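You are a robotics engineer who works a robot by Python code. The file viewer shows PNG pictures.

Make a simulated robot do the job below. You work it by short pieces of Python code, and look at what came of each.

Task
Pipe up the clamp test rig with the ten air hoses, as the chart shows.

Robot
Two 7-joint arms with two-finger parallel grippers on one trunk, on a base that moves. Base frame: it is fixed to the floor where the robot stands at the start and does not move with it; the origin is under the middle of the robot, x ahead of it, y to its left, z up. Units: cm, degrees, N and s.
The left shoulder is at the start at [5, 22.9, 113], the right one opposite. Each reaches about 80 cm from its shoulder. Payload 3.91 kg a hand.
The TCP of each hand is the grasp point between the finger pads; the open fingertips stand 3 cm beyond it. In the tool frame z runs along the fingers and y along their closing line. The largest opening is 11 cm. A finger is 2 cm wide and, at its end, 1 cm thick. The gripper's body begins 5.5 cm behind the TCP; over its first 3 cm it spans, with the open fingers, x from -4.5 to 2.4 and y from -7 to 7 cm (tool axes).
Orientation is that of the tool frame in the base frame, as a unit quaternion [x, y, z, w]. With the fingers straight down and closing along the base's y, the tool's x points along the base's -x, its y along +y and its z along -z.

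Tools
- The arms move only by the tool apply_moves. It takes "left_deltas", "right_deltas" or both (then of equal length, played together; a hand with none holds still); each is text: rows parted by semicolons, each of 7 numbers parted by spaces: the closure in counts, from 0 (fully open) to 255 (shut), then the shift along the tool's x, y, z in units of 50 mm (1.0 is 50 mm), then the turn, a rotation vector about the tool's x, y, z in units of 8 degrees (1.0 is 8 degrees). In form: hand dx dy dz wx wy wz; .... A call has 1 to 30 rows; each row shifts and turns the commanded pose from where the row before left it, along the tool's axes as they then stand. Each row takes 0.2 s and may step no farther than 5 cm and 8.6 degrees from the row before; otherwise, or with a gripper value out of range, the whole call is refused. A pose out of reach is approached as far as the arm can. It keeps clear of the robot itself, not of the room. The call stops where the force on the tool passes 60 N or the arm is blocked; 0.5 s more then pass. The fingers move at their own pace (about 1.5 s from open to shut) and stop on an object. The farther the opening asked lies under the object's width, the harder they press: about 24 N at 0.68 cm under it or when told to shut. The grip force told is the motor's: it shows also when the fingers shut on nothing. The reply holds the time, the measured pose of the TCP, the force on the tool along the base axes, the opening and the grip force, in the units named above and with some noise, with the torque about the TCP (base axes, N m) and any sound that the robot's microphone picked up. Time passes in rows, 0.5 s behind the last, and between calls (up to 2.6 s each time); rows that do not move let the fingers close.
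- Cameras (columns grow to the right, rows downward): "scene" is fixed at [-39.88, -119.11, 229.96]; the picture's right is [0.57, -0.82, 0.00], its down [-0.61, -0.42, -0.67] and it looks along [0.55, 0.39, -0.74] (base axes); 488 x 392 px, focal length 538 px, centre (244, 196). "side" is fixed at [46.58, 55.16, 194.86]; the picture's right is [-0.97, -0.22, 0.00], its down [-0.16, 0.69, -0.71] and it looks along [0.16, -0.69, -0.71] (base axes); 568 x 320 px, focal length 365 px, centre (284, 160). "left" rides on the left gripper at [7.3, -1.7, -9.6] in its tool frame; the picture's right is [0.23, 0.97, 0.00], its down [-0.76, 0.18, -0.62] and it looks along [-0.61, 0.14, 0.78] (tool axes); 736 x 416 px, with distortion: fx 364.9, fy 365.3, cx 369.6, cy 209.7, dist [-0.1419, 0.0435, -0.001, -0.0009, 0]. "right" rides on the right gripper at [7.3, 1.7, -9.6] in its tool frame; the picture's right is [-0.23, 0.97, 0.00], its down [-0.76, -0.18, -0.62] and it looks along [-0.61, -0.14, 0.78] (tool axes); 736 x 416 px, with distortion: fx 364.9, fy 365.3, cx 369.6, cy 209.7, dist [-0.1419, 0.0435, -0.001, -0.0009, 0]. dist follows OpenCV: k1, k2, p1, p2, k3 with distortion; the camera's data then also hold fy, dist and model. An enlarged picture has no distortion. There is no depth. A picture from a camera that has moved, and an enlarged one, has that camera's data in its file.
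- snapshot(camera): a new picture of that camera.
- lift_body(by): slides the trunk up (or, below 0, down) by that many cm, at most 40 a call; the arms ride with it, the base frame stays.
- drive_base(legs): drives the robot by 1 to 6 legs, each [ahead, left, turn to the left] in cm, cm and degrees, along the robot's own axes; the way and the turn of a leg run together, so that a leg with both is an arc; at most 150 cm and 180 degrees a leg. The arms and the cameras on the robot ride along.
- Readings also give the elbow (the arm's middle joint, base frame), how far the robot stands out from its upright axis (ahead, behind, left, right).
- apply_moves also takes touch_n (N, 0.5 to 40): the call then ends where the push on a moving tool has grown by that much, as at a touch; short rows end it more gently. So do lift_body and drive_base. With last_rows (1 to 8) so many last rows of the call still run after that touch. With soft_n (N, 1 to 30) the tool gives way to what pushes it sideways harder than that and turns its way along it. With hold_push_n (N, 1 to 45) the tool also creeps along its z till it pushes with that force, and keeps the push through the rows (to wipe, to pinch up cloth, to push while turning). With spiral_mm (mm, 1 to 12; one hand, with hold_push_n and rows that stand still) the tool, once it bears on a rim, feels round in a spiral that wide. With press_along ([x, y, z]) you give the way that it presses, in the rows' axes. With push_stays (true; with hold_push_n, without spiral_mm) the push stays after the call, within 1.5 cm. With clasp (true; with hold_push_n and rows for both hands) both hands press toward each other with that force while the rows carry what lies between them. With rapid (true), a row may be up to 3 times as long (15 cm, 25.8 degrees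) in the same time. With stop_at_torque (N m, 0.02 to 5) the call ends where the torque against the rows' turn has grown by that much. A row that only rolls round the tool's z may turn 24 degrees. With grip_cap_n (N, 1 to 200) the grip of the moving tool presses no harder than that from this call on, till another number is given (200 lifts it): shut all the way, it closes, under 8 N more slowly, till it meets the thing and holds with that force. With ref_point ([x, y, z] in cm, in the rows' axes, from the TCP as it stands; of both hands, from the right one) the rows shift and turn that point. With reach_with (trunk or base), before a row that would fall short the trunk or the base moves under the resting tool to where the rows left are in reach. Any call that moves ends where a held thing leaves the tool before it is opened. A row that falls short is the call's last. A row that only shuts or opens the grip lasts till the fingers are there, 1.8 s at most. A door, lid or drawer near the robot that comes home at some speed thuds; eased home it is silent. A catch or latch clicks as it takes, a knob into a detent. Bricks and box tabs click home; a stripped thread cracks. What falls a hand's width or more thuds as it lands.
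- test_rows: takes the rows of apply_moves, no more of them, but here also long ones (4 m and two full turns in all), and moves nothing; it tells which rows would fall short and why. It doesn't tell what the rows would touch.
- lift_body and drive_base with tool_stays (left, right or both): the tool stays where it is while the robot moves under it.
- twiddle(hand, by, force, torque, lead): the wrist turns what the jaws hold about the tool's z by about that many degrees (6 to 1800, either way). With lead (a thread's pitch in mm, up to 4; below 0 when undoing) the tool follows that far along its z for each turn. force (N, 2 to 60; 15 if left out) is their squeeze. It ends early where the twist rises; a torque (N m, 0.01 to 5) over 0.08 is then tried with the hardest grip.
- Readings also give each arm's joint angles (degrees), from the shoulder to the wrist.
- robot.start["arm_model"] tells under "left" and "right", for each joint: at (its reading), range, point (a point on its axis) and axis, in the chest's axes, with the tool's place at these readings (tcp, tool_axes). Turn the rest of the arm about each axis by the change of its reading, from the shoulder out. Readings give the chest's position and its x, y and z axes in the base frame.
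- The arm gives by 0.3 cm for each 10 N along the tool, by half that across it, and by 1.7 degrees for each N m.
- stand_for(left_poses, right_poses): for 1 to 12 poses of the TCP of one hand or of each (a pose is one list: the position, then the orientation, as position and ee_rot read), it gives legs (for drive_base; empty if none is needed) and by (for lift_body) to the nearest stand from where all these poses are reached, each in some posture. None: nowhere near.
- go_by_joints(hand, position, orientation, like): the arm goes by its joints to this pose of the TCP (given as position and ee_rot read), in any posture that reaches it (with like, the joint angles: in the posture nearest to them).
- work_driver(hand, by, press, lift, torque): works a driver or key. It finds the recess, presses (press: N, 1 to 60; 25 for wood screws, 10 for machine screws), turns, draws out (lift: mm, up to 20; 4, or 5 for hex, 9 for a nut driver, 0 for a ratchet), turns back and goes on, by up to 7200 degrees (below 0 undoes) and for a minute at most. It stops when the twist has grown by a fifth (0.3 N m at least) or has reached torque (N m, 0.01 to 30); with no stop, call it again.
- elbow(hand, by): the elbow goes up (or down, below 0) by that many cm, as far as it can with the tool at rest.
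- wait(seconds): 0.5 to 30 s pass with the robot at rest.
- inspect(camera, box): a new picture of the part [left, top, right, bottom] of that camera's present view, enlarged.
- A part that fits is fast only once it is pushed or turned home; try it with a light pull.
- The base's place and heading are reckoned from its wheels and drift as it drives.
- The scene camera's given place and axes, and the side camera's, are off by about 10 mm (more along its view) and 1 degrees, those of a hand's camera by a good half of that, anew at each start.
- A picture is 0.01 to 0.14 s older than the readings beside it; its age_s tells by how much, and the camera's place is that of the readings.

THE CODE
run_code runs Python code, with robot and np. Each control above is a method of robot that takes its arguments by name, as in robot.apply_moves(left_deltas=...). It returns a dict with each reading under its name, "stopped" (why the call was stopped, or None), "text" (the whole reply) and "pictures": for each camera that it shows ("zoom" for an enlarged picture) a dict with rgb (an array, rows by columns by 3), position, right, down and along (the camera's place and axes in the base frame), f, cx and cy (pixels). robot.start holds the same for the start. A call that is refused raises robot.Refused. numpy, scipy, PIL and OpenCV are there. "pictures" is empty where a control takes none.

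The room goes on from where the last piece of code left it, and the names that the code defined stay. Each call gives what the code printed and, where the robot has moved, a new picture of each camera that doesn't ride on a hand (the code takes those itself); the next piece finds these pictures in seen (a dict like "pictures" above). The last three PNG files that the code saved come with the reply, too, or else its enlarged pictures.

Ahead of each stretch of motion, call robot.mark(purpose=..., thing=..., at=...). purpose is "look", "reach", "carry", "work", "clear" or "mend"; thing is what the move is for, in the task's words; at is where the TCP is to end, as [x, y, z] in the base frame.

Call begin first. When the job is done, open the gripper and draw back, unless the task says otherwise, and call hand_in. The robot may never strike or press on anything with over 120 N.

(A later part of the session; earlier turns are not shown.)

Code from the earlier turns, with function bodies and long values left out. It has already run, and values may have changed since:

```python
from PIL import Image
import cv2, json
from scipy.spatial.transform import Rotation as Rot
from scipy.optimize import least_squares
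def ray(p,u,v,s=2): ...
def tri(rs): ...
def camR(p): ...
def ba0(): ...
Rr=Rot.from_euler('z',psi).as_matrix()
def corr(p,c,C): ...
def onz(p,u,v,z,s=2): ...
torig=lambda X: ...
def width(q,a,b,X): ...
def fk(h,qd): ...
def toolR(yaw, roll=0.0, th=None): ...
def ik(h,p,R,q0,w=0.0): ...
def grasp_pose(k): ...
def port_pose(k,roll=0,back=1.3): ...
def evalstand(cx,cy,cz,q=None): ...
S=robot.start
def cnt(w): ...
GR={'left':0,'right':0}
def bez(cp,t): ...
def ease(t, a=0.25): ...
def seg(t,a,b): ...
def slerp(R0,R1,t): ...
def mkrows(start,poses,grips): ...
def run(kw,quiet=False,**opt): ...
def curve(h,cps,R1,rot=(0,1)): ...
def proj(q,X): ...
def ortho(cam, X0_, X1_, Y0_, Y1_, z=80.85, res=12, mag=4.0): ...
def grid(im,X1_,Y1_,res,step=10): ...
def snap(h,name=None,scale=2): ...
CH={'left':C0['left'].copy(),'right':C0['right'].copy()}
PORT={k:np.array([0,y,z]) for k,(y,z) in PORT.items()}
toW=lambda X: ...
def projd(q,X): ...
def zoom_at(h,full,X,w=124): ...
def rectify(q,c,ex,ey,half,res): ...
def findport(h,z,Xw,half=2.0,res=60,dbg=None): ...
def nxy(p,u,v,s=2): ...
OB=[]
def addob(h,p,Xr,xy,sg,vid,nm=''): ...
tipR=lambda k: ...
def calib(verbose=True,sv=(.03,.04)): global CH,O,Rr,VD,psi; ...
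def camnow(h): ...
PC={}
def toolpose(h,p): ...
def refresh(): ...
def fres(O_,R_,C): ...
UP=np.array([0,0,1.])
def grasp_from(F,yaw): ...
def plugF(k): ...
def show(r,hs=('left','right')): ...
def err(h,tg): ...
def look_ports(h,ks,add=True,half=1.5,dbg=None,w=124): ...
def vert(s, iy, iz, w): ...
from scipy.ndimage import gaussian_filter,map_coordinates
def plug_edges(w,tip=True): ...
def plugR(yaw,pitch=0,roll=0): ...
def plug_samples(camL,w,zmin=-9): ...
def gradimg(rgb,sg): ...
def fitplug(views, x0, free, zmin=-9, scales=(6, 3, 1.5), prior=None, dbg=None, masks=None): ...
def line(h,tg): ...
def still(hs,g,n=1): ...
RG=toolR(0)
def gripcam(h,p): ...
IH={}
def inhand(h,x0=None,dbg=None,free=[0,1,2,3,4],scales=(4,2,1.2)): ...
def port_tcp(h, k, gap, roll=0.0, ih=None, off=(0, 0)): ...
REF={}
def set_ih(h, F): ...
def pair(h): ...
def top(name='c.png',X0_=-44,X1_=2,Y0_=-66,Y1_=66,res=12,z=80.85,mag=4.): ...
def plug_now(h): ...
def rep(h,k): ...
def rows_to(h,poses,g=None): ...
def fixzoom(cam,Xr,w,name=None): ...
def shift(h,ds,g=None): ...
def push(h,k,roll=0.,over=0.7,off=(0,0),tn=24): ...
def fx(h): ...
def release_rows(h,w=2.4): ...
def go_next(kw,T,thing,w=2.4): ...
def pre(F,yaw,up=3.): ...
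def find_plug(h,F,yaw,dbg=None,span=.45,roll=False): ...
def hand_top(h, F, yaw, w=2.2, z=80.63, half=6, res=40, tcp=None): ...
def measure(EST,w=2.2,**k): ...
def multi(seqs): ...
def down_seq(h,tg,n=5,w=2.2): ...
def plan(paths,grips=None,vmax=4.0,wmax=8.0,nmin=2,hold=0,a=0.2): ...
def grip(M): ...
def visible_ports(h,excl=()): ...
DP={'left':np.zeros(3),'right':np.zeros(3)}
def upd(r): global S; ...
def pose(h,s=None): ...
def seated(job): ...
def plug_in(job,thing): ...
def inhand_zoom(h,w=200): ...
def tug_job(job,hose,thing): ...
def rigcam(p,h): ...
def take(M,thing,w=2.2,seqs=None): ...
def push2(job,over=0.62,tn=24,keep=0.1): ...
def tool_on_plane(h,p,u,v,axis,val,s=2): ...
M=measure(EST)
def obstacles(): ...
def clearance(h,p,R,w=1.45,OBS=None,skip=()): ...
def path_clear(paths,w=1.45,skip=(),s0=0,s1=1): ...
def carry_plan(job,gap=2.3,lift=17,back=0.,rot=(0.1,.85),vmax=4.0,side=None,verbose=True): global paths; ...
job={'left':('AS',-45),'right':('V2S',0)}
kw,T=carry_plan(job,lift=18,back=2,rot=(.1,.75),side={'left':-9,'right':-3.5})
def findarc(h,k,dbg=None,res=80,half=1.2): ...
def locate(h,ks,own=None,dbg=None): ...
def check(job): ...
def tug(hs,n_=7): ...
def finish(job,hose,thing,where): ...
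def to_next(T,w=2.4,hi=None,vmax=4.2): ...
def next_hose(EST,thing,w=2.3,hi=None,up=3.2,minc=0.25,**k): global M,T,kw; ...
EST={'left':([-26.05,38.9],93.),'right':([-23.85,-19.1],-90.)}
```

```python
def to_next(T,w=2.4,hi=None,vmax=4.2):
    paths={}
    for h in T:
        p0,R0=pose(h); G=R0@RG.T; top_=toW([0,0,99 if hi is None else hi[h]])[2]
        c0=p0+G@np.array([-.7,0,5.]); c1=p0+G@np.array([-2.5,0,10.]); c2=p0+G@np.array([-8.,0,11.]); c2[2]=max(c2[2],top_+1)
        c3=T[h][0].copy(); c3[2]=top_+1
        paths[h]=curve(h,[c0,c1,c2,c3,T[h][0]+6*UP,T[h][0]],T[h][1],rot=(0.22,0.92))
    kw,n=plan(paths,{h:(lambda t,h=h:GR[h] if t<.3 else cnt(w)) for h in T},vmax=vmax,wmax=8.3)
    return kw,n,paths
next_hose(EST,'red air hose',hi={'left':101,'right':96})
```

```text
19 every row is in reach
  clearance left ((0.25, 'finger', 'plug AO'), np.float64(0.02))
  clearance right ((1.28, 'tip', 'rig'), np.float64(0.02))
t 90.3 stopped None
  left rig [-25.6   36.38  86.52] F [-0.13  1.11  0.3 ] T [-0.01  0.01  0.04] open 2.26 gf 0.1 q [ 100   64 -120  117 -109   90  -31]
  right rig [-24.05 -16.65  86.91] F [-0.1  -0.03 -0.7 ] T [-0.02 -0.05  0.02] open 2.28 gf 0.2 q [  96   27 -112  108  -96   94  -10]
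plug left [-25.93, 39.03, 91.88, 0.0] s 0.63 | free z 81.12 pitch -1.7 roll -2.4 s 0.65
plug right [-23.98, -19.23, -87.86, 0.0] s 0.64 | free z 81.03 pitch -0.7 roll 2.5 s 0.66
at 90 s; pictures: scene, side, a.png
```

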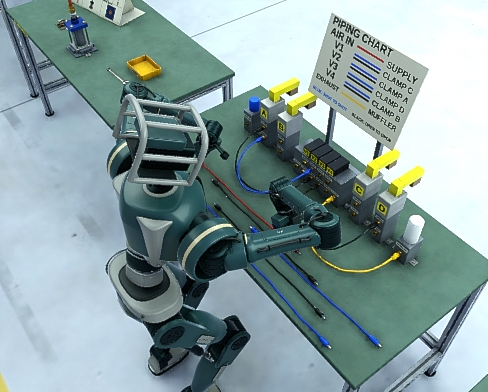

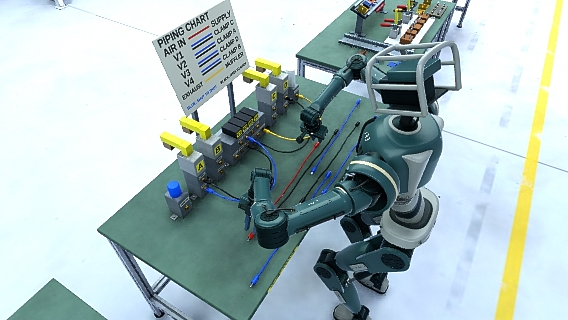

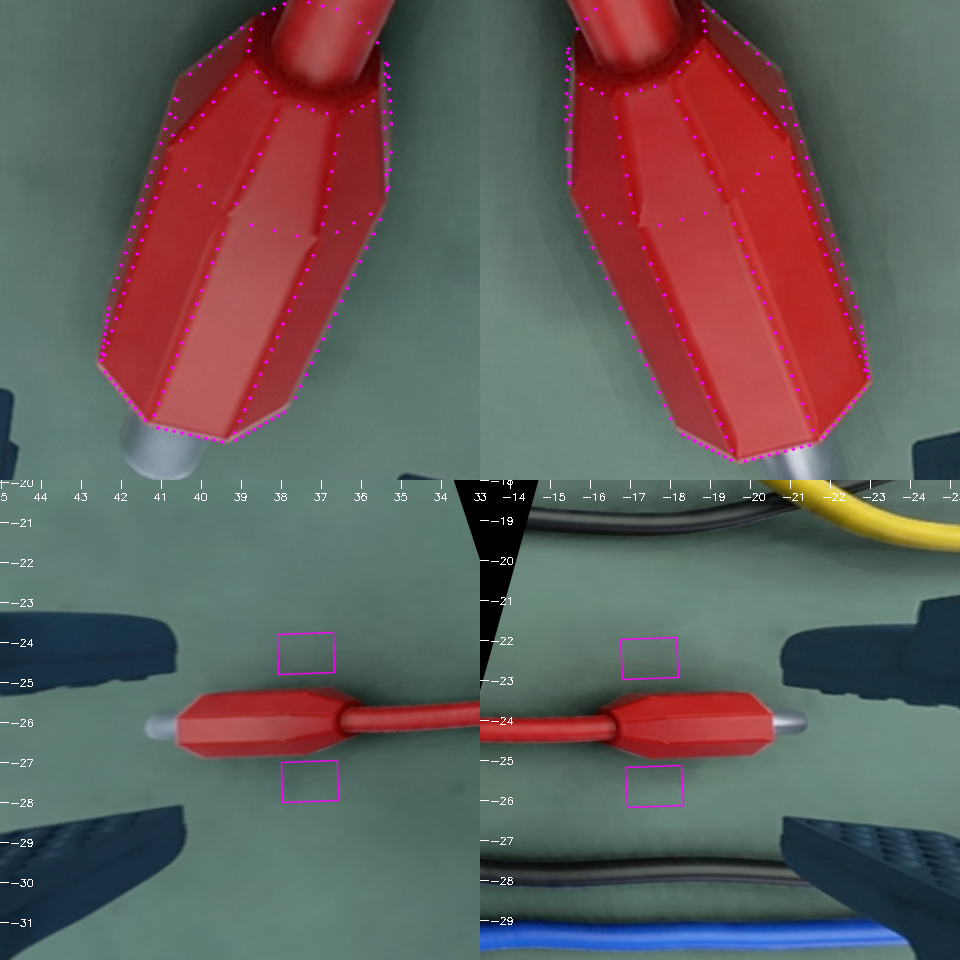

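```python
r=take(M,'red air hose',w=2.2)
job={'left':('AIR',0),'right':('SUP',0)}
kw,T=carry_plan(job,lift=18,back=0,rot=(.1,.75),side={'left':0,'right':1.5})
```

```text
t 92.8 stopped None
  left rig [-26.01  36.57  83.67] F [ 0.06  0.22 -0.7 ] T [-0.02  0.01 -0.01] open 1.37 gf 24.3 q [  96   63 -122  116 -112   87  -30]
  right rig [-24.16 -16.64  83.71] F [-0.07 -0.22 -0.13] T [-0.04 -0.08 -0.01] open 1.37 gf 24.1 q [  92   26 -115  106 -100   91  -11]
IH left [2.451, 0.0, -2.62, 0.0, -0.089, 0.0, 1.47]
   seen [2.58, 0.02, -0.25] s 0.55
IH right [2.589, 0.0, -2.663, 0.0, -0.17, 0.0, 1.47]
   seen [2.55, -0.04, 0.27] s 0.56
20 every row is in reach
0.0 [-26.01  36.57  83.67] [-24.16 -16.64  83.71] 53.2
0.1 [-25.38  36.76  91.33] [-23.59 -15.62  91.37] 52.4
0.2 [-23.56  37.37  96.93] [-22.   -12.41  96.96] 49.8
0.3 [-20.85  38.31 100.26] [-19.63  -7.5  100.29] 45.8
0.4 [-17.62  39.37 101.3 ] [-16.79  -1.9  101.33] 41.3
0.5 [-14.29  40.37 100.28] [-13.84   3.31 100.3 ] 37.1
0.6 [-11.25  41.16  97.67] [-11.09   7.31  97.69] 33.9
0.7 [-8.75 41.66 94.21] [-8.77  9.73 94.24] 31.9
0.8 [-6.91 41.9  90.8 ] [-7.02 10.7  90.84] 31.2
0.9 [-5.67 41.97 88.32] [-5.81 10.7  88.35] 31.3
1.0 [-4.76 41.98 87.42] [-4.9  10.4  87.46] 31.6
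  clearance left ((1.8, 'tip', 'port AIR'), np.float64(1.0))
  clearance right ((1.94, 'tip', 'port SUP'), np.float64(1.0))
  seated left [(1.08, 'tip', 'rig'), (1.08, 'tip', 'rig')]
  seated right [(1.23, 'tip', 'rig'), (1.23, 'tip', 'rig')]
at 93 s; pictures: scene, side, a.png
```

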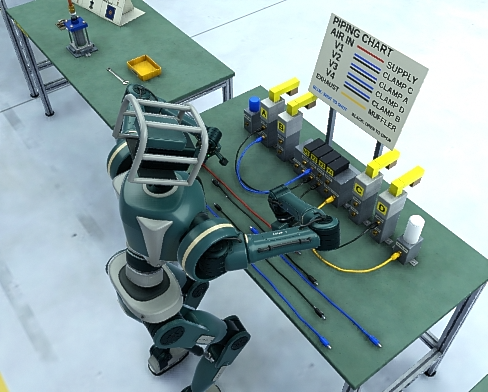

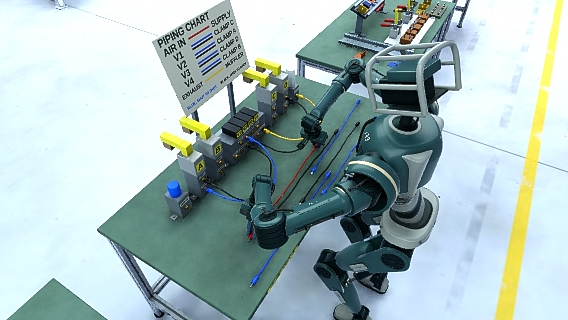

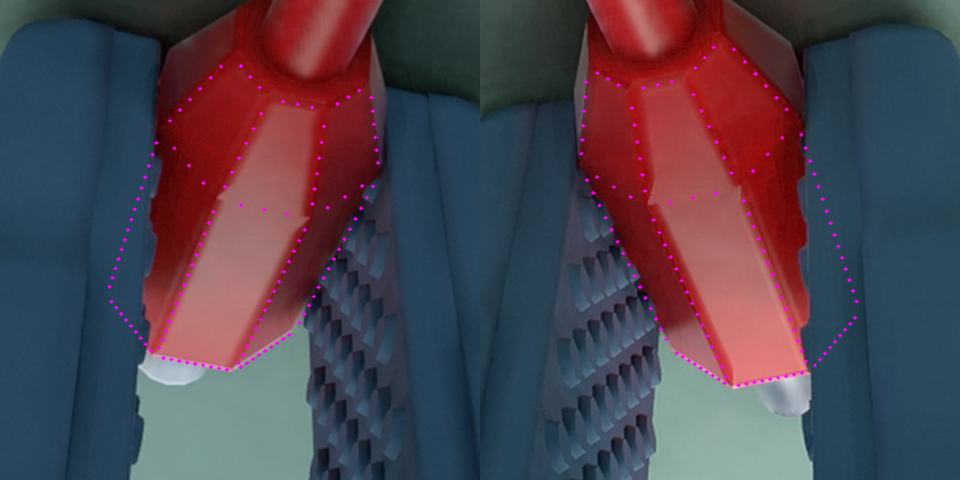

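```python
def fuse(h,seen):
    d=np.clip(seen-IH[h][0],-.3,.3); IH[h][0]+=.5*d; IH[h][2]+=.5*d*.55
fuse('left',2.58); fuse('right',2.55)
robot.mark(purpose='carry',thing='red air hose',at=list(T['left'][0]))
r=run(kw); check(job)
```

```text
t 97.4 stopped None
  left rig [-4.79 42.   87.39] F [-0.15  0.16  0.2 ] T [-0.01  0.03  0.02] open 1.37 gf 23.3 q [  92   58 -110   75  -93   49 -159]
  right rig [-4.71 10.25 87.34] F [-0.12  0.07  0.2 ] T [-0.01  0.01 -0.04] open 1.37 gf 24.1 q [  87  -14 -106   46 -106   65 -114]
  arc left AIR off 0.00 -0.00 frac 0.47
   left pose fix [-0.08 -0.1   0.04] (readings say [-0.08 -0.1   0.04] ) cost 0.0
right BS off [ 0.   -0.21 -0.01] r 0.427 rms 0.005 sc 0.48 fr 1.00 
right V4O off [ 0.    0.07 -0.01] r 0.307 rms 0.006 sc 0.15 fr 0.68 BAD
  arc right SUP off -0.13 0.05 frac 0.37
   right pose fix [-0.13  0.14  0.08] (readings say [-0.11  0.01  0.11] ) cost 2.5
  left plug vs AIR: shoulder [-2.28  0.01 -0.  ] tip [-1.03  0.02 -0.01] yaw 0.4 pitch -0.2
  right plug vs SUP: shoulder [-2.15 -0.01 -0.14] tip [-0.9  -0.01 -0.14] yaw 0.1 pitch 0.2
at 98 s; pictures: scene, side, a.png, b.png
```

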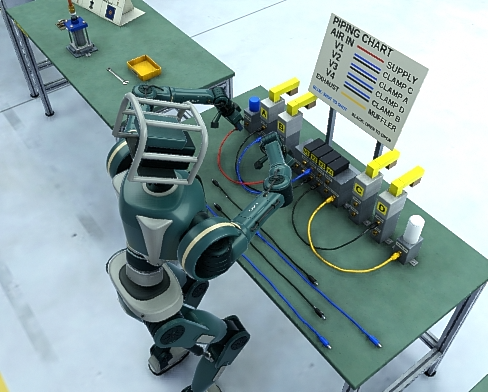

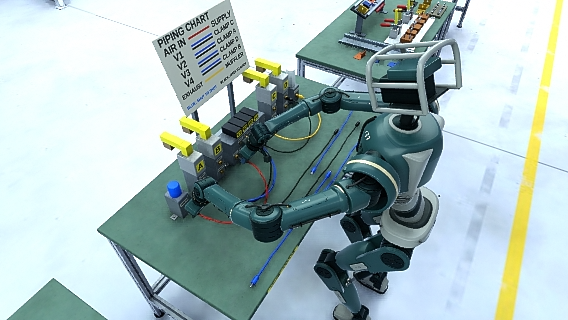

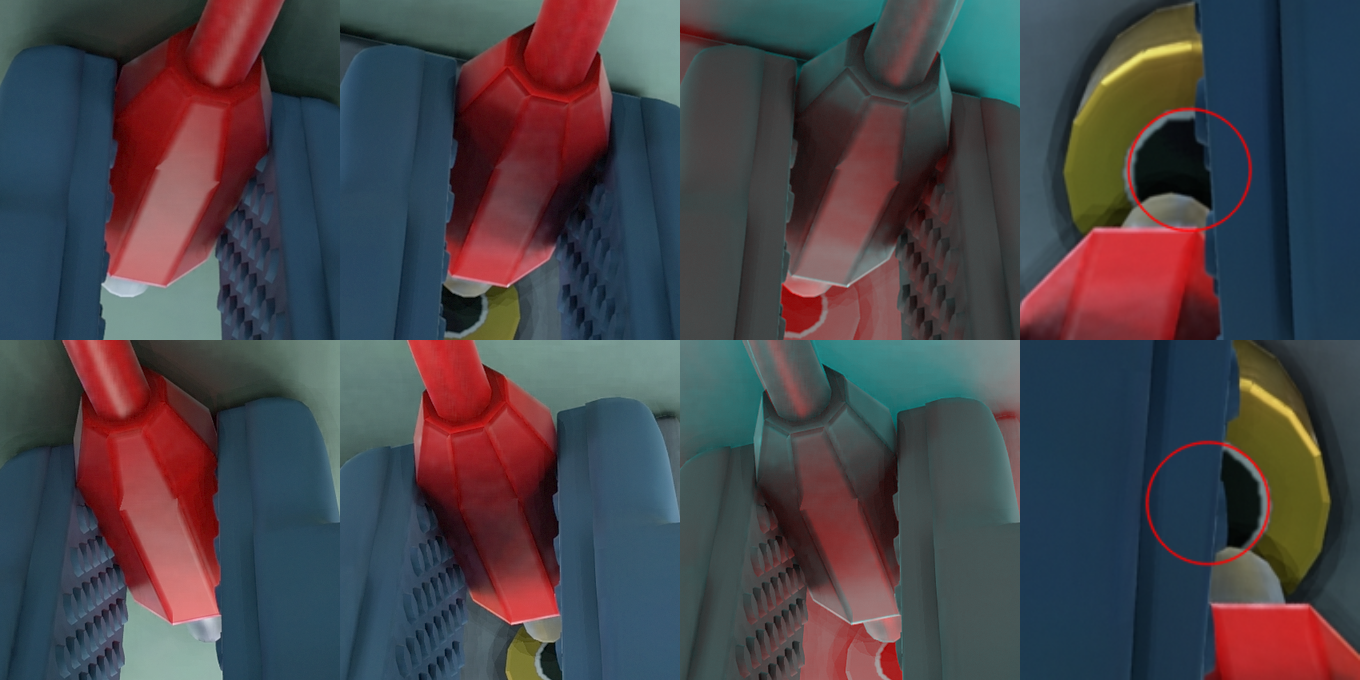

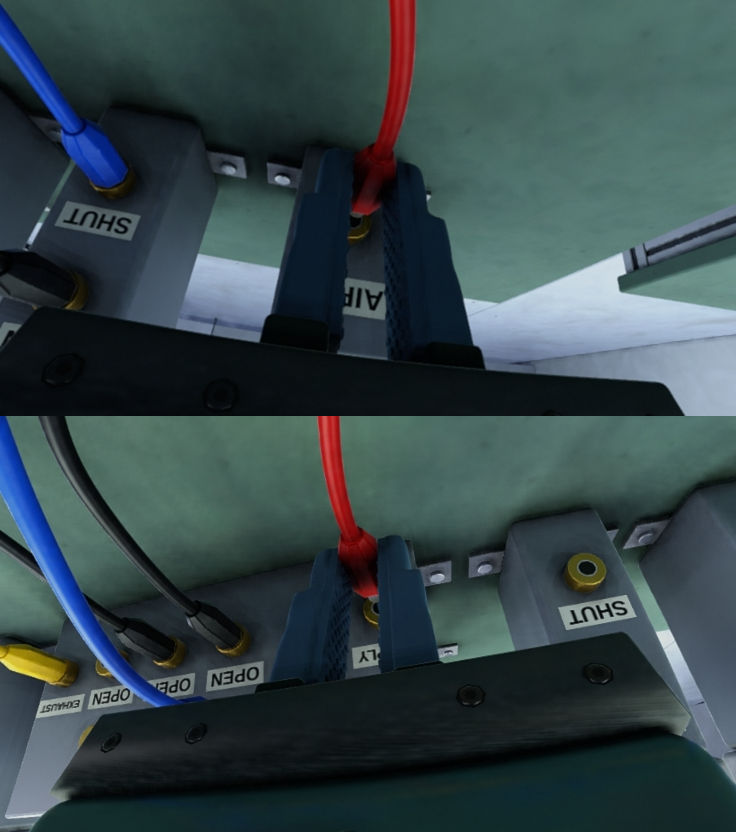

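```python
finish(job,'R','red air hose','AIR IN and SUPPLY')
```

```text
t 99.9 stopped None
  left rig [-2.42 41.97 87.47] F [-12.37  -1.06   0.63] T [-0.05  0.2   0.02] open 1.37 gf 23.5 q [  92   53 -110   66  -88   50 -164]
  right rig [-2.73 10.4  87.43] F [-11.07  -5.85  -2.7 ] T [-0.16  0.37 -0.23] open 1.36 gf 23.8 q [  84  -21 -104   29 -102   65 -125]
   heard: snap
  left plug vs AIR: shoulder [ 0.06 -0.01  0.05] tip [ 1.31 -0.02  0.03] yaw -0.2 pitch -0.9
  right plug vs SUP: shoulder [-0.2  -0.03 -0.09] tip [ 1.05 -0.03 -0.11] yaw -0.2 pitch -1.1
NOT BOTH SEATED
at 100 s; pictures: scene, side, a.png
```

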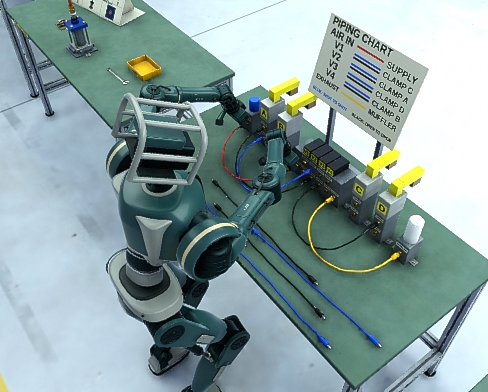

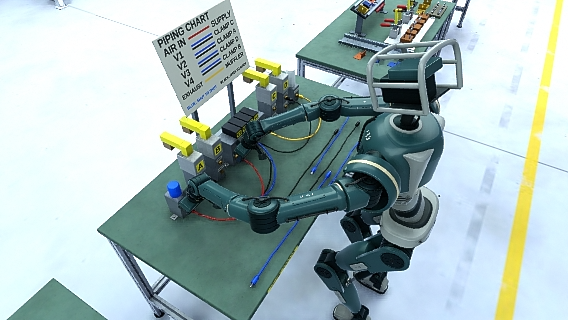

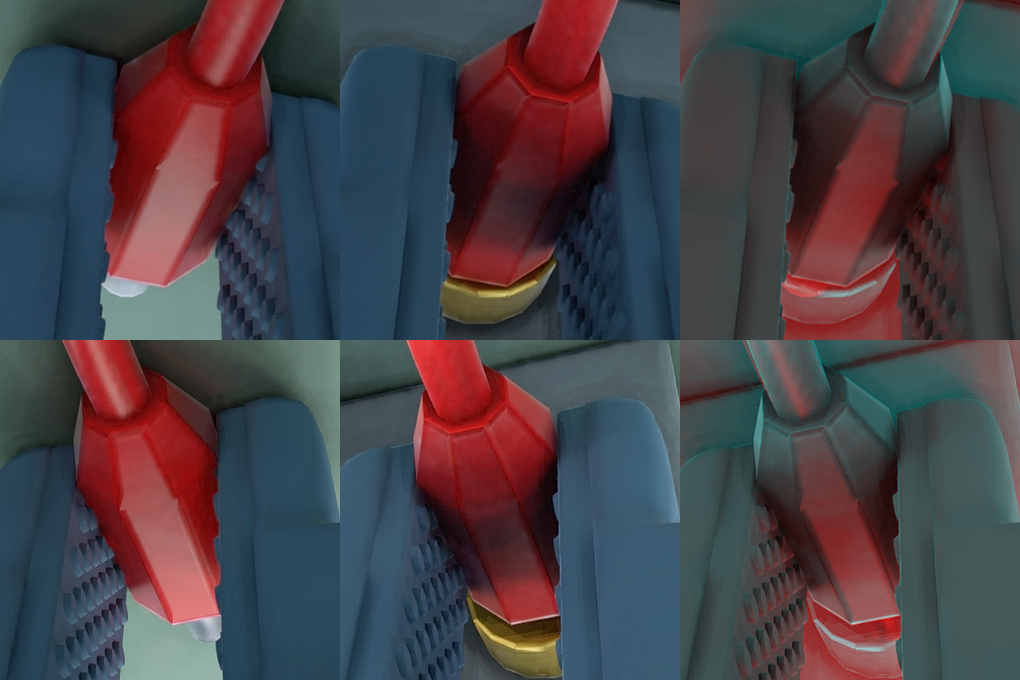

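```python
kw=shift('right',[[.45*f,-.1*f,-.03*f] for f in(.35,.7,1,1,1)]); print(robot.test_rows(**kw)['text'])
robot.mark(purpose='work',thing='red air hose into SUPPLY',at=list(port_tcp('right','SUP',0)[0]))
r=run(kw); rep('right','SUP'); Image.fromarray(pair('right')).save('a.png')
if 'snap' in r['text']: tug_job(job,'R','red air hose'); top('b.png')
```

```text
every row is in reach
t 101.0 stopped None
  right rig [-2.31 10.39 87.48] F [-14.14  -4.52  -3.99] T [-0.12  0.39 -0.14] open 1.36 gf 23.7 q [  84  -22 -104   25 -102   65 -127]
   heard: snap
  right plug vs SUP: shoulder [ 0.21 -0.01 -0.04] tip [ 1.46 -0.01 -0.07] yaw -0.0 pitch -1.2
t 101.9 stopped None
  left rig [-2.46 42.01 87.45] F [ 3.34  0.16 -0.08] T [ 0.04 -0.05 -0.03] open 1.37 gf 24.4 q [  92   54 -111   69  -90   48 -162]
  right rig [-2.38 10.36 87.33] F [ 9.44  4.12 -5.25] T [ 0.09 -0.1   0.11] open 1.37 gf 23.9 q [  85  -18 -105   34 -103   64 -122]
  left plug vs AIR: shoulder [0.08 0.03 0.09] tip [1.33 0.03 0.1 ] yaw -0.1 pitch 0.3
  right plug vs SUP: shoulder [ 0.21 -0.01 -0.12] tip [ 1.46 -0.01 -0.12] yaw 0.3 pitch 0.2
at 102 s; pictures: scene, side, a.png, b.png
```

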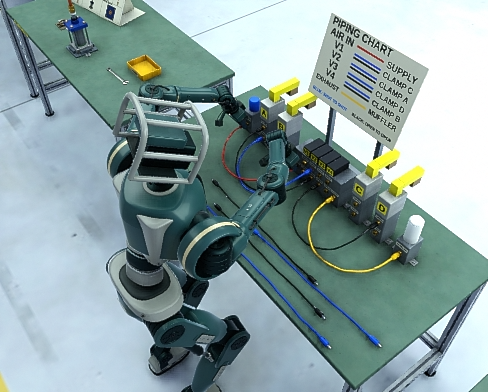

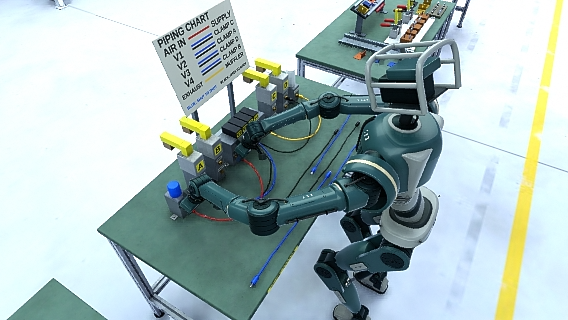

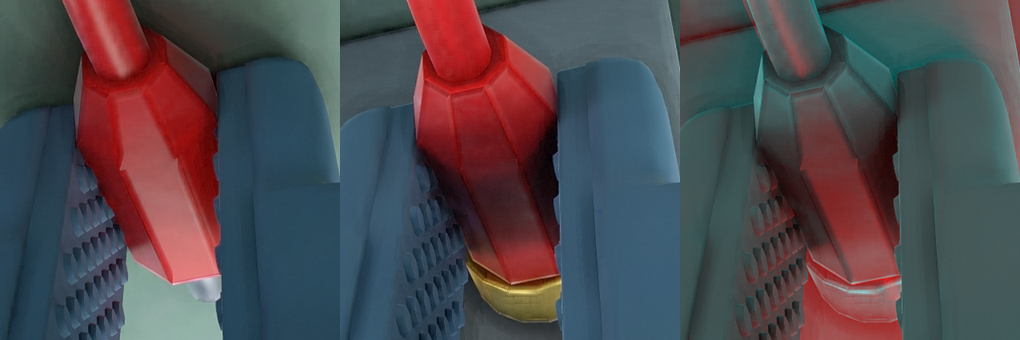

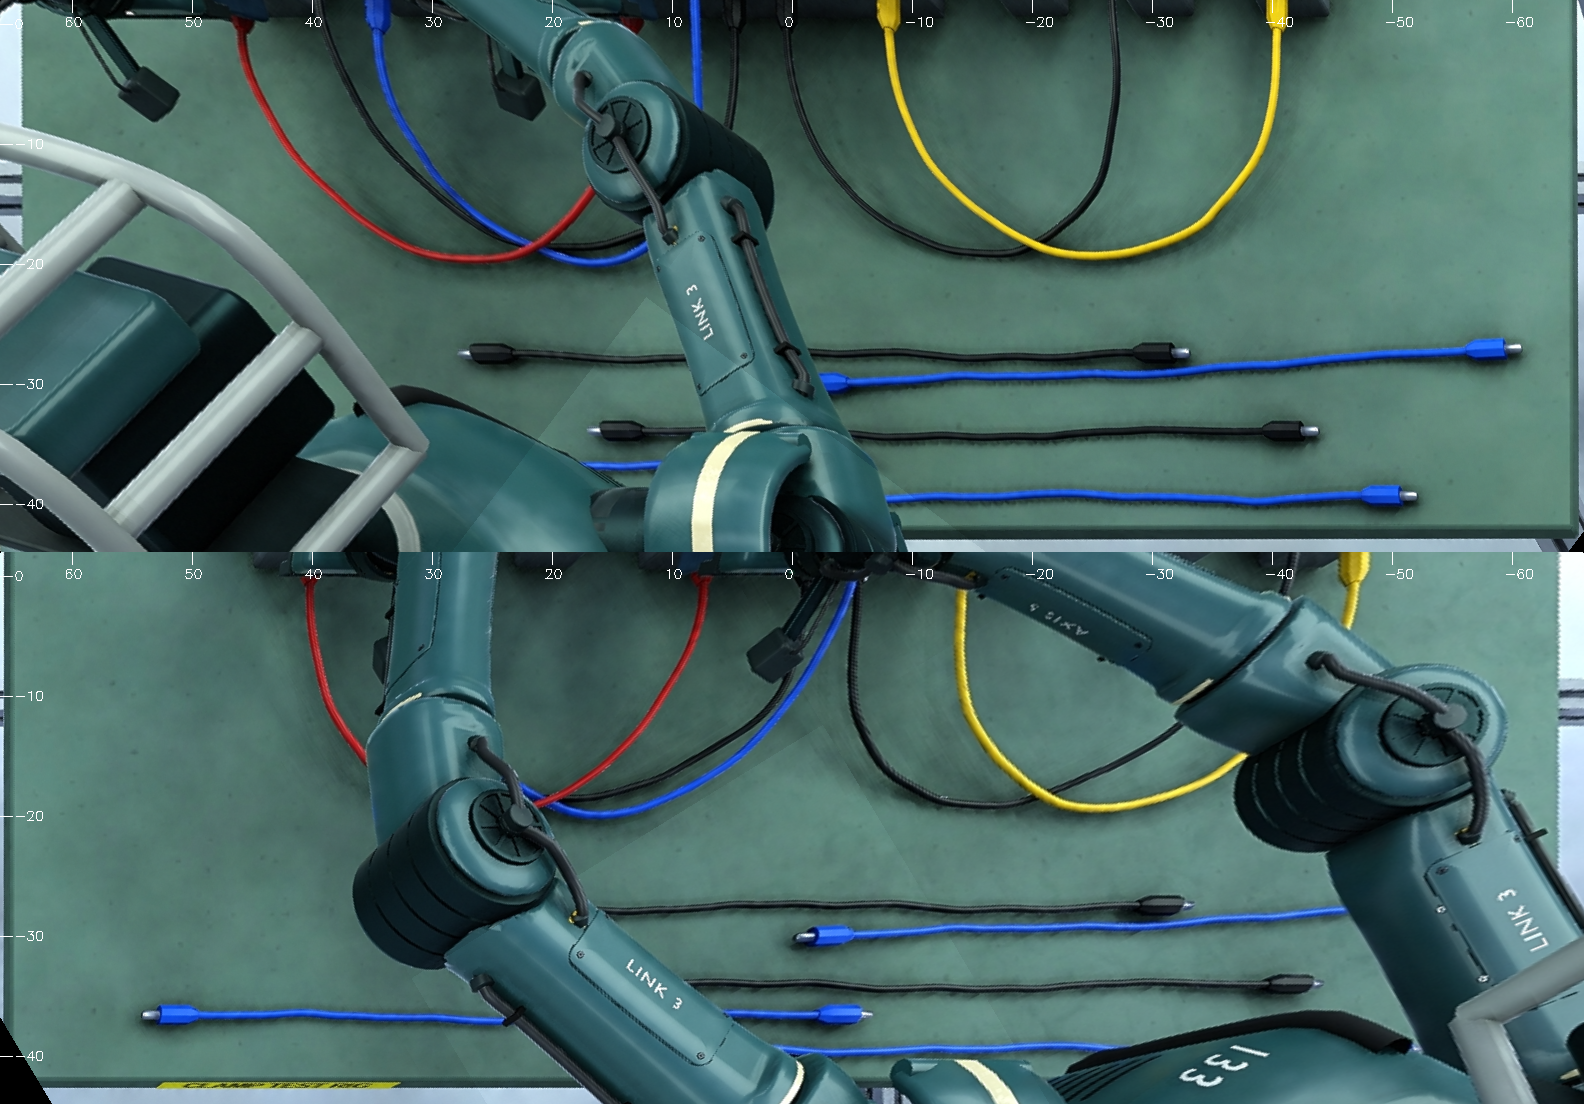

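```python
push2.__defaults__=(0.72,25,0.1)
EST={'left':([-30.25,-1.55],93.),'right':([-27.2,-59.55],-88.)}
next_hose(EST,'second blue air hose',hi={'left':99,'right':100})
```

```text
25 every row is in reach
  clearance left ((1.46, 'tip', 'rig'), np.float64(0.02))
  clearance right ((1.22, 'tip', 'rig'), np.float64(0.02))
t 108.4 stopped None
  left rig [-30.3   -3.99  86.7 ] F [0.55 0.59 0.2 ] T [-0.01 -0.    0.05] open 2.28 gf 0.0 q [  91   -8 -108   88  -84   96    9]
  right rig [-27.33 -57.09  86.83] F [-0.63  0.02 -0.6 ] T [ 0.01 -0.01 -0.01] open 2.26 gf 0.0 q [ 100   86 -117  100 -117   80  -73]
plug left [-30.31, -1.44, 93.16, 0.0] s 0.62 | free z 81.11 pitch 0.0 roll -1.8 s 0.63
plug right [-27.3, -59.56, -86.96, 0.0] s 0.63 | free z 81.03 pitch -1.0 roll 2.0 s 0.65
at 108 s; pictures: scene, side, a.png
```

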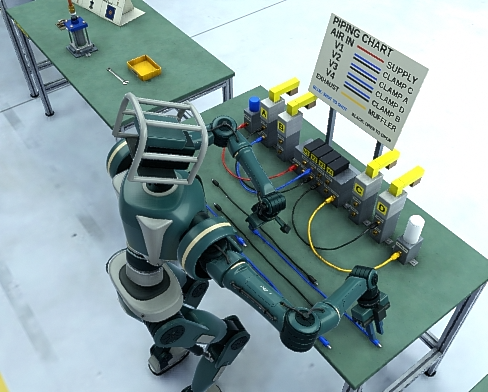

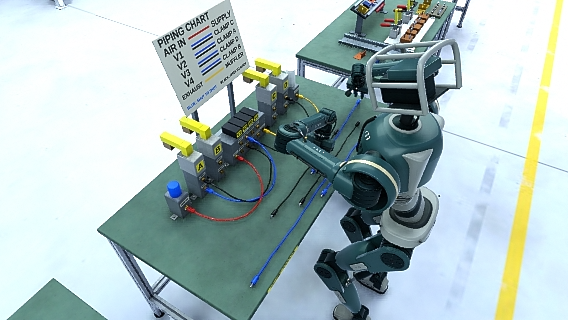

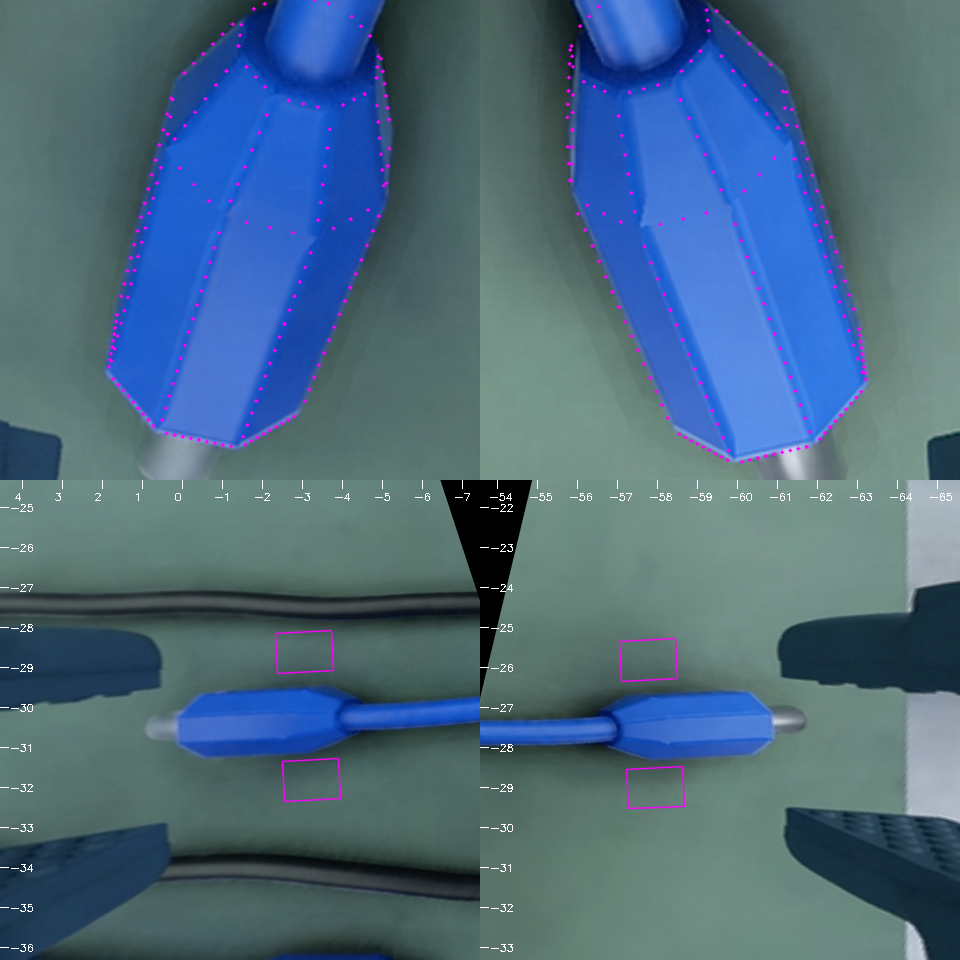

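```python
def take(M,thing,w=2.2,seqs=None):
    G={h:grasp_from(*M[h]) for h in M}
    seqs=seqs or {}; seqs={h:seqs.get(h) or down_seq(h,G[h],n=5,w=w) for h in M}
    n=max(len(s) for s in seqs.values())
    for h in seqs: s=seqs[h]; seqs[h]=s+[s[-1]]*(n-len(s))+[(s[-1][0],s[-1][1],255)]*2
    robot.mark(purpose='reach',thing=thing,at=list(G[list(M)[0]][0]))
    r=run(multi(seqs),touch_n=8); dbg=[]
    if r['stopped']: return r
    for h in M:
        set_ih(h,M[h][0])
        x,s=fitplug([gripcam(h,REF[h])],IH[h],[0,1,3],zmin=.2,scales=(2.5,1.2),dbg=dbg); print('   seen',np.round(x[[0,1,3]],2).tolist(),'s %.2f'%s)
        if s>.45: fuse(h,x[0])
    Image.fromarray(np.hstack(dbg)).save('a.png'); return r
r=take(M,'second blue air hose',w=2.15)
job={'left':('V3S',0),'right':('DS',45)}
kw,T=carry_plan(job,lift=18,back=0,rot=(.1,.75),side={'left':2.5,'right':9})
```

```text
t 110.8 stopped None
  left rig [-30.09  -3.93  83.53] F [-0.03 -0.11  0.03] T [ 0.01 -0.03 -0.01] open 1.39 gf 24.4 q [  88   -9 -111   86  -87   94    8]
  right rig [-27.43 -56.99  83.61] F [ 0.49 -0.08  0.17] T [ 0.    0.   -0.03] open 1.37 gf 23.6 q [  96   84 -119   98 -119   74  -71]
IH left [2.492, 0.0, -2.487, 0.0, -0.124, 0.0, 1.47]
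   seen [2.35, -0.04, -1.4] s 0.51
IH right [2.569, 0.0, -2.564, 0.0, -0.063, 0.0, 1.47]
   seen [2.65, 0.01, 0.41] s 0.53
21 every row is in reach
0.0 [-30.09  -3.93  83.53] [-27.43 -56.99  83.61] 53.1
0.1 [-29.31  -3.77  91.21] [-26.74 -55.68  91.28] 52.0
0.2 [-27.03  -3.29  96.88] [-24.79 -51.55  96.86] 48.3
0.3 [-23.61  -2.56 100.48] [-21.85 -45.27 100.16] 42.7
0.4 [-19.57  -1.76 102.06] [-18.38 -38.2  101.13] 36.5
0.5 [-15.48  -1.09 101.81] [-14.82 -31.85  99.98] 30.8
0.6 [-11.84  -0.7  100.15] [-11.59 -27.37  97.21] 26.8
0.7 [-8.96 -0.68 97.63] [ -8.97 -25.31  93.6 ] 25.0
0.8 [-6.94 -1.   94.95] [ -7.08 -25.54  90.06] 25.0
0.9 [-5.65 -1.55 92.85] [ -5.83 -27.25  87.51] 26.2
1.0 [-4.73 -2.1  92.02] [ -4.91 -29.19  86.6 ] 27.6
  clearance left ((1.53, 'tip', 'plug V2S'), np.float64(0.93))
  clearance right ((0.46, 'finger', 'hose DO'), np.float64(1.0))
  seated left [(1.08, 'tip', 'rig'), (1.08, 'tip', 'rig')]
  seated right [(0.77, 'finger', 'plug DO'), (0.45, 'finger', 'plug DO')]
at 111 s; pictures: scene, side, a.png
```

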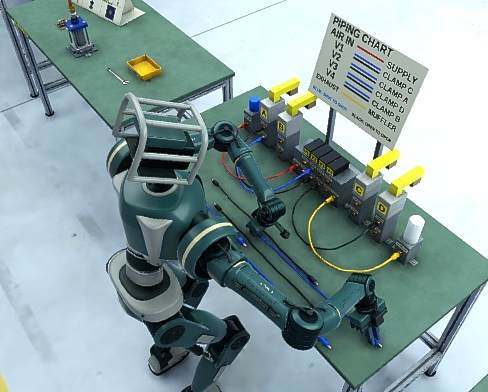

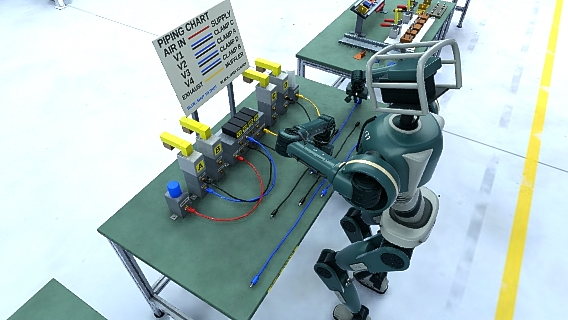

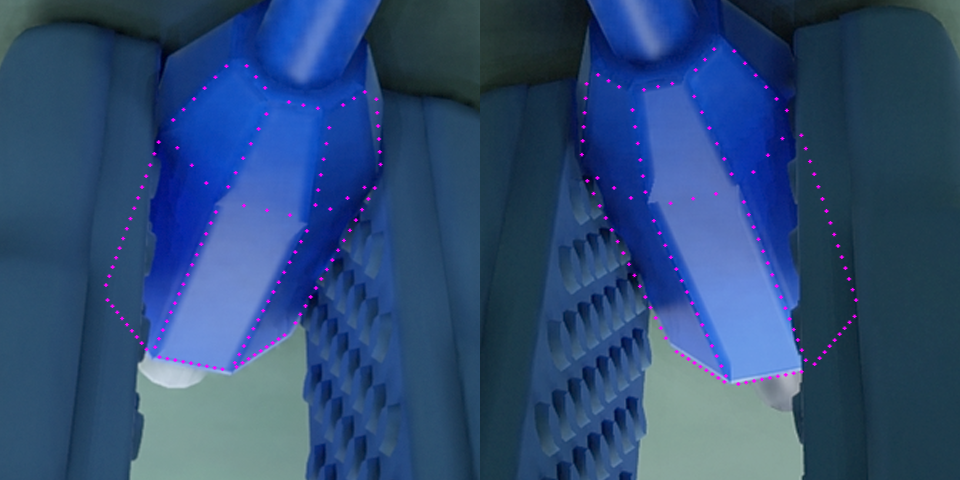

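```python
robot.mark(purpose='carry',thing='second blue air hose',at=list(T['right'][0]))
r=run(kw); check(job); fixzoom('scene',[-10,-22,86],100,'c.png');
```

```text
t 115.4 stopped None
  left rig [-4.77 -2.16 92.11] F [ 0.73  0.01 -0.5 ] T [-0.01 -0.    0.03] open 1.37 gf 24.0 q [  96    4 -107   69 -103   67 -109]
  right rig [ -4.87 -29.25  86.68] F [-0.32 -1.35  0.  ] T [ 0.    0.   -0.01] open 1.37 gf 24.2 q [  94   27 -124   81 -129   82 -123]
left V4S off [-0.   -0.01 -0.1 ] r 0.432 rms 0.005 sc 0.49 fr 1.00 
left V4O off [ 0.   -0.01 -0.1 ] r 0.433 rms 0.005 sc 0.49 fr 1.00 
left V1S off [-0.   -0.05 -0.07] r 0.431 rms 0.005 sc 0.47 fr 1.00 
left V1O off [-0.    0.06  0.01] r 0.334 rms 0.014 sc 0.22 fr 0.78 BAD
  arc left V3S off -0.03 0.02 frac 0.33
   left pose fix [-0.03  0.01  0.1 ] (readings say [-0.   -0.03  0.09] ) cost 2.6
  arc right DS off -0.18 0.14 frac 0.37
   right pose fix [-0.01  0.05 -0.1 ] (readings say [-0.04 -0.09  0.04] ) cost 6.2
  left plug vs V3S: shoulder [-2.35 -0.02  0.11] tip [-1.1  -0.01  0.12] yaw 0.1 pitch 0.3
  right plug vs DS: shoulder [-2.23  0.07 -0.04] tip [-0.98  0.07 -0.03] yaw -0.3 pitch 0.5
at 115 s; pictures: scene, side, a.png, b.png, c.png
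```

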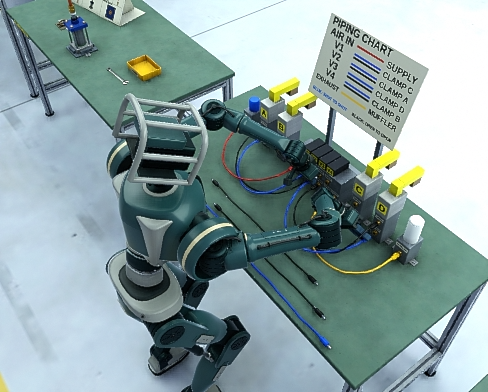

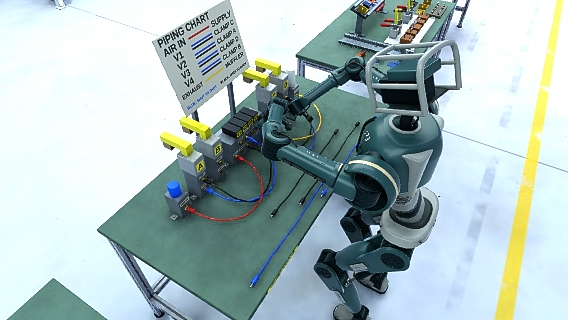

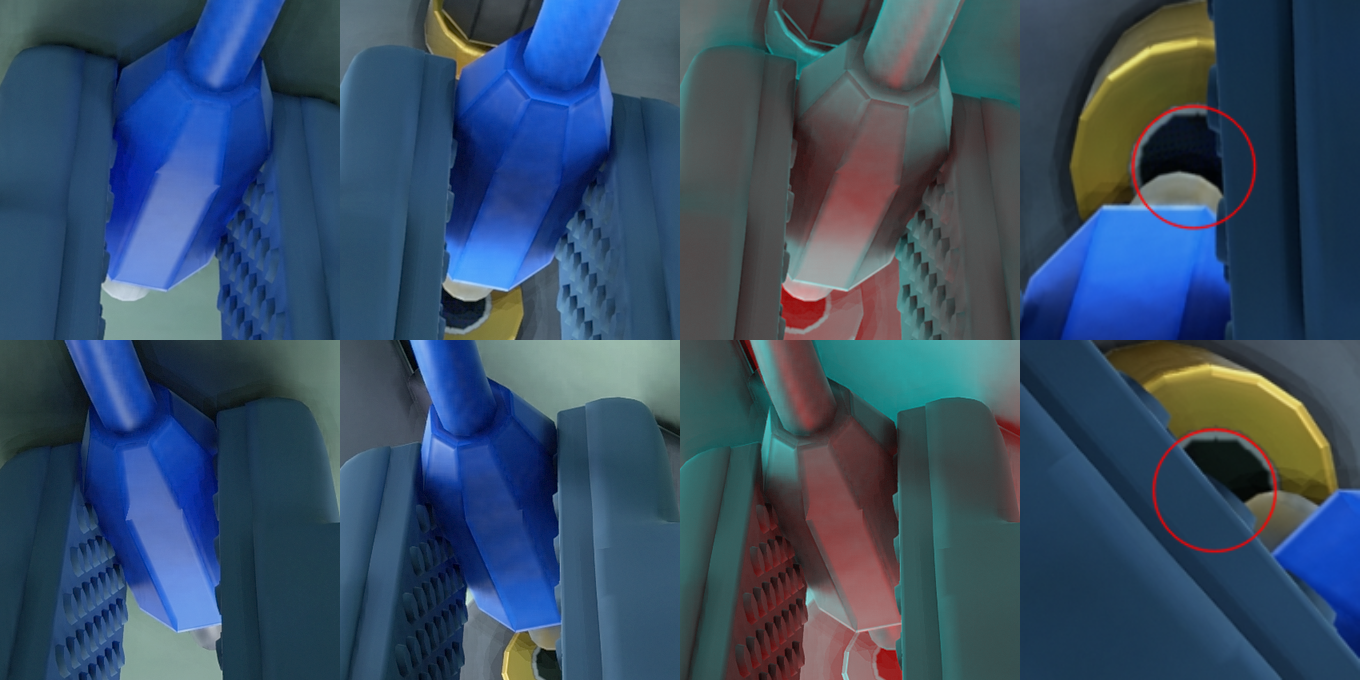

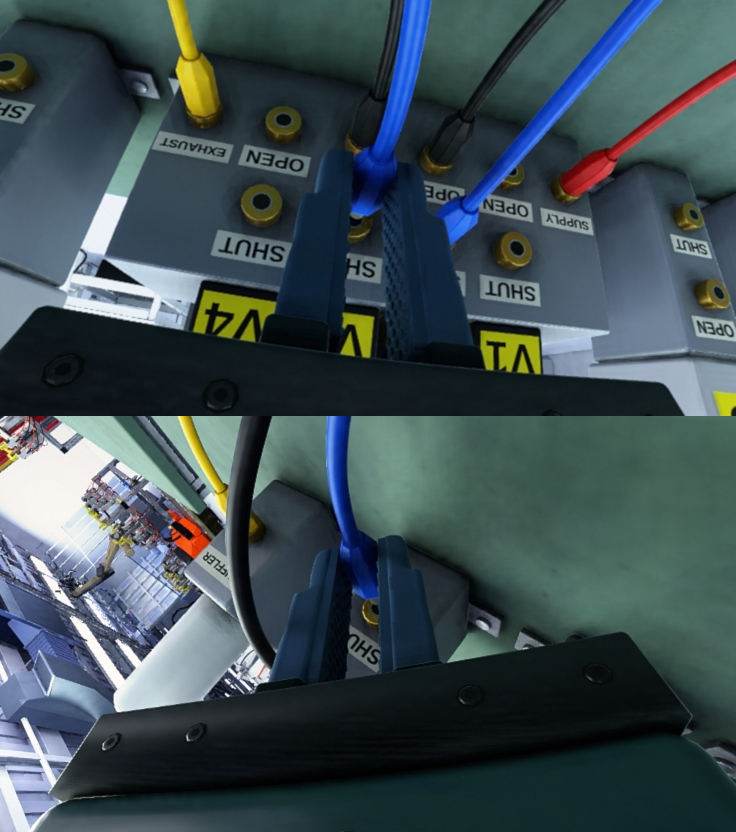

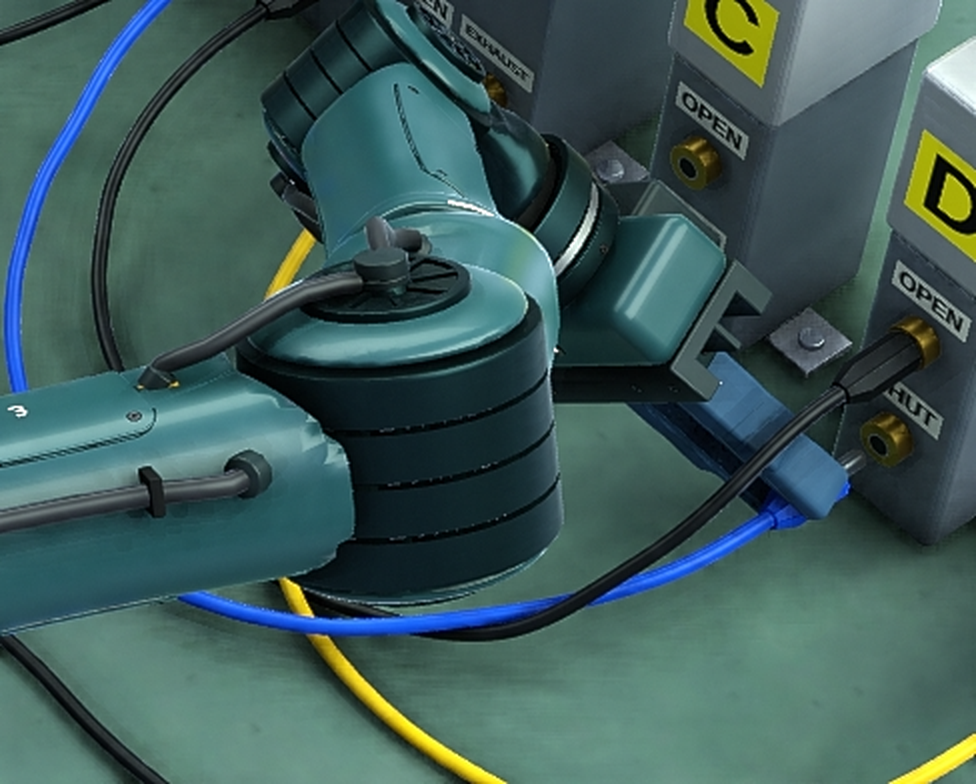

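```python
finish(job,'B2','second blue air hose','V3 SHUT and clamp D SHUT')
```

```text
t 117.8 stopped None
  left rig [-2.4  -2.11 92.05] F [-13.73   4.42  -0.8 ] T [0.14 0.27 0.11] open 1.37 gf 23.7 q [  94    1 -106   58 -100   66 -117]
  right rig [ -2.49 -29.27  86.75] F [-16.36   0.49   0.52] T [ 0.07  0.18 -0.21] open 1.37 gf 23.7 q [  92   24 -123   72 -126   80 -128]
   heard: snap, snap
  left plug vs V3S: shoulder [-0.01 -0.01 -0.01] tip [ 1.24 -0.01 -0.02] yaw -0.0 pitch -0.8
  right plug vs DS: shoulder [ 0.08 -0.1   0.11] tip [ 1.33 -0.11  0.1 ] yaw -0.6 pitch -0.8
t 118.7 stopped None
  left rig [-2.42 -2.07 92.04] F [ 3.86 -0.08  0.04] T [-0.02 -0.09 -0.02] open 1.37 gf 24.1 q [  95    2 -106   62 -101   66 -115]
  right rig [ -2.56 -29.37  86.62] F [ 5.14  0.8  -2.6 ] T [ 0.07 -0.03  0.1 ] open 1.37 gf 24.0 q [  93   25 -123   75 -128   79 -127]
  left plug vs V3S: shoulder [0.02 0.02 0.03] tip [1.27 0.02 0.04] yaw 0.0 pitch 0.3
  right plug vs DS: shoulder [ 0.06 -0.15  0.02] tip [ 1.31 -0.14  0.02] yaw 0.5 pitch -0.0
at 119 s; pictures: scene, side, a.png, b.png
```

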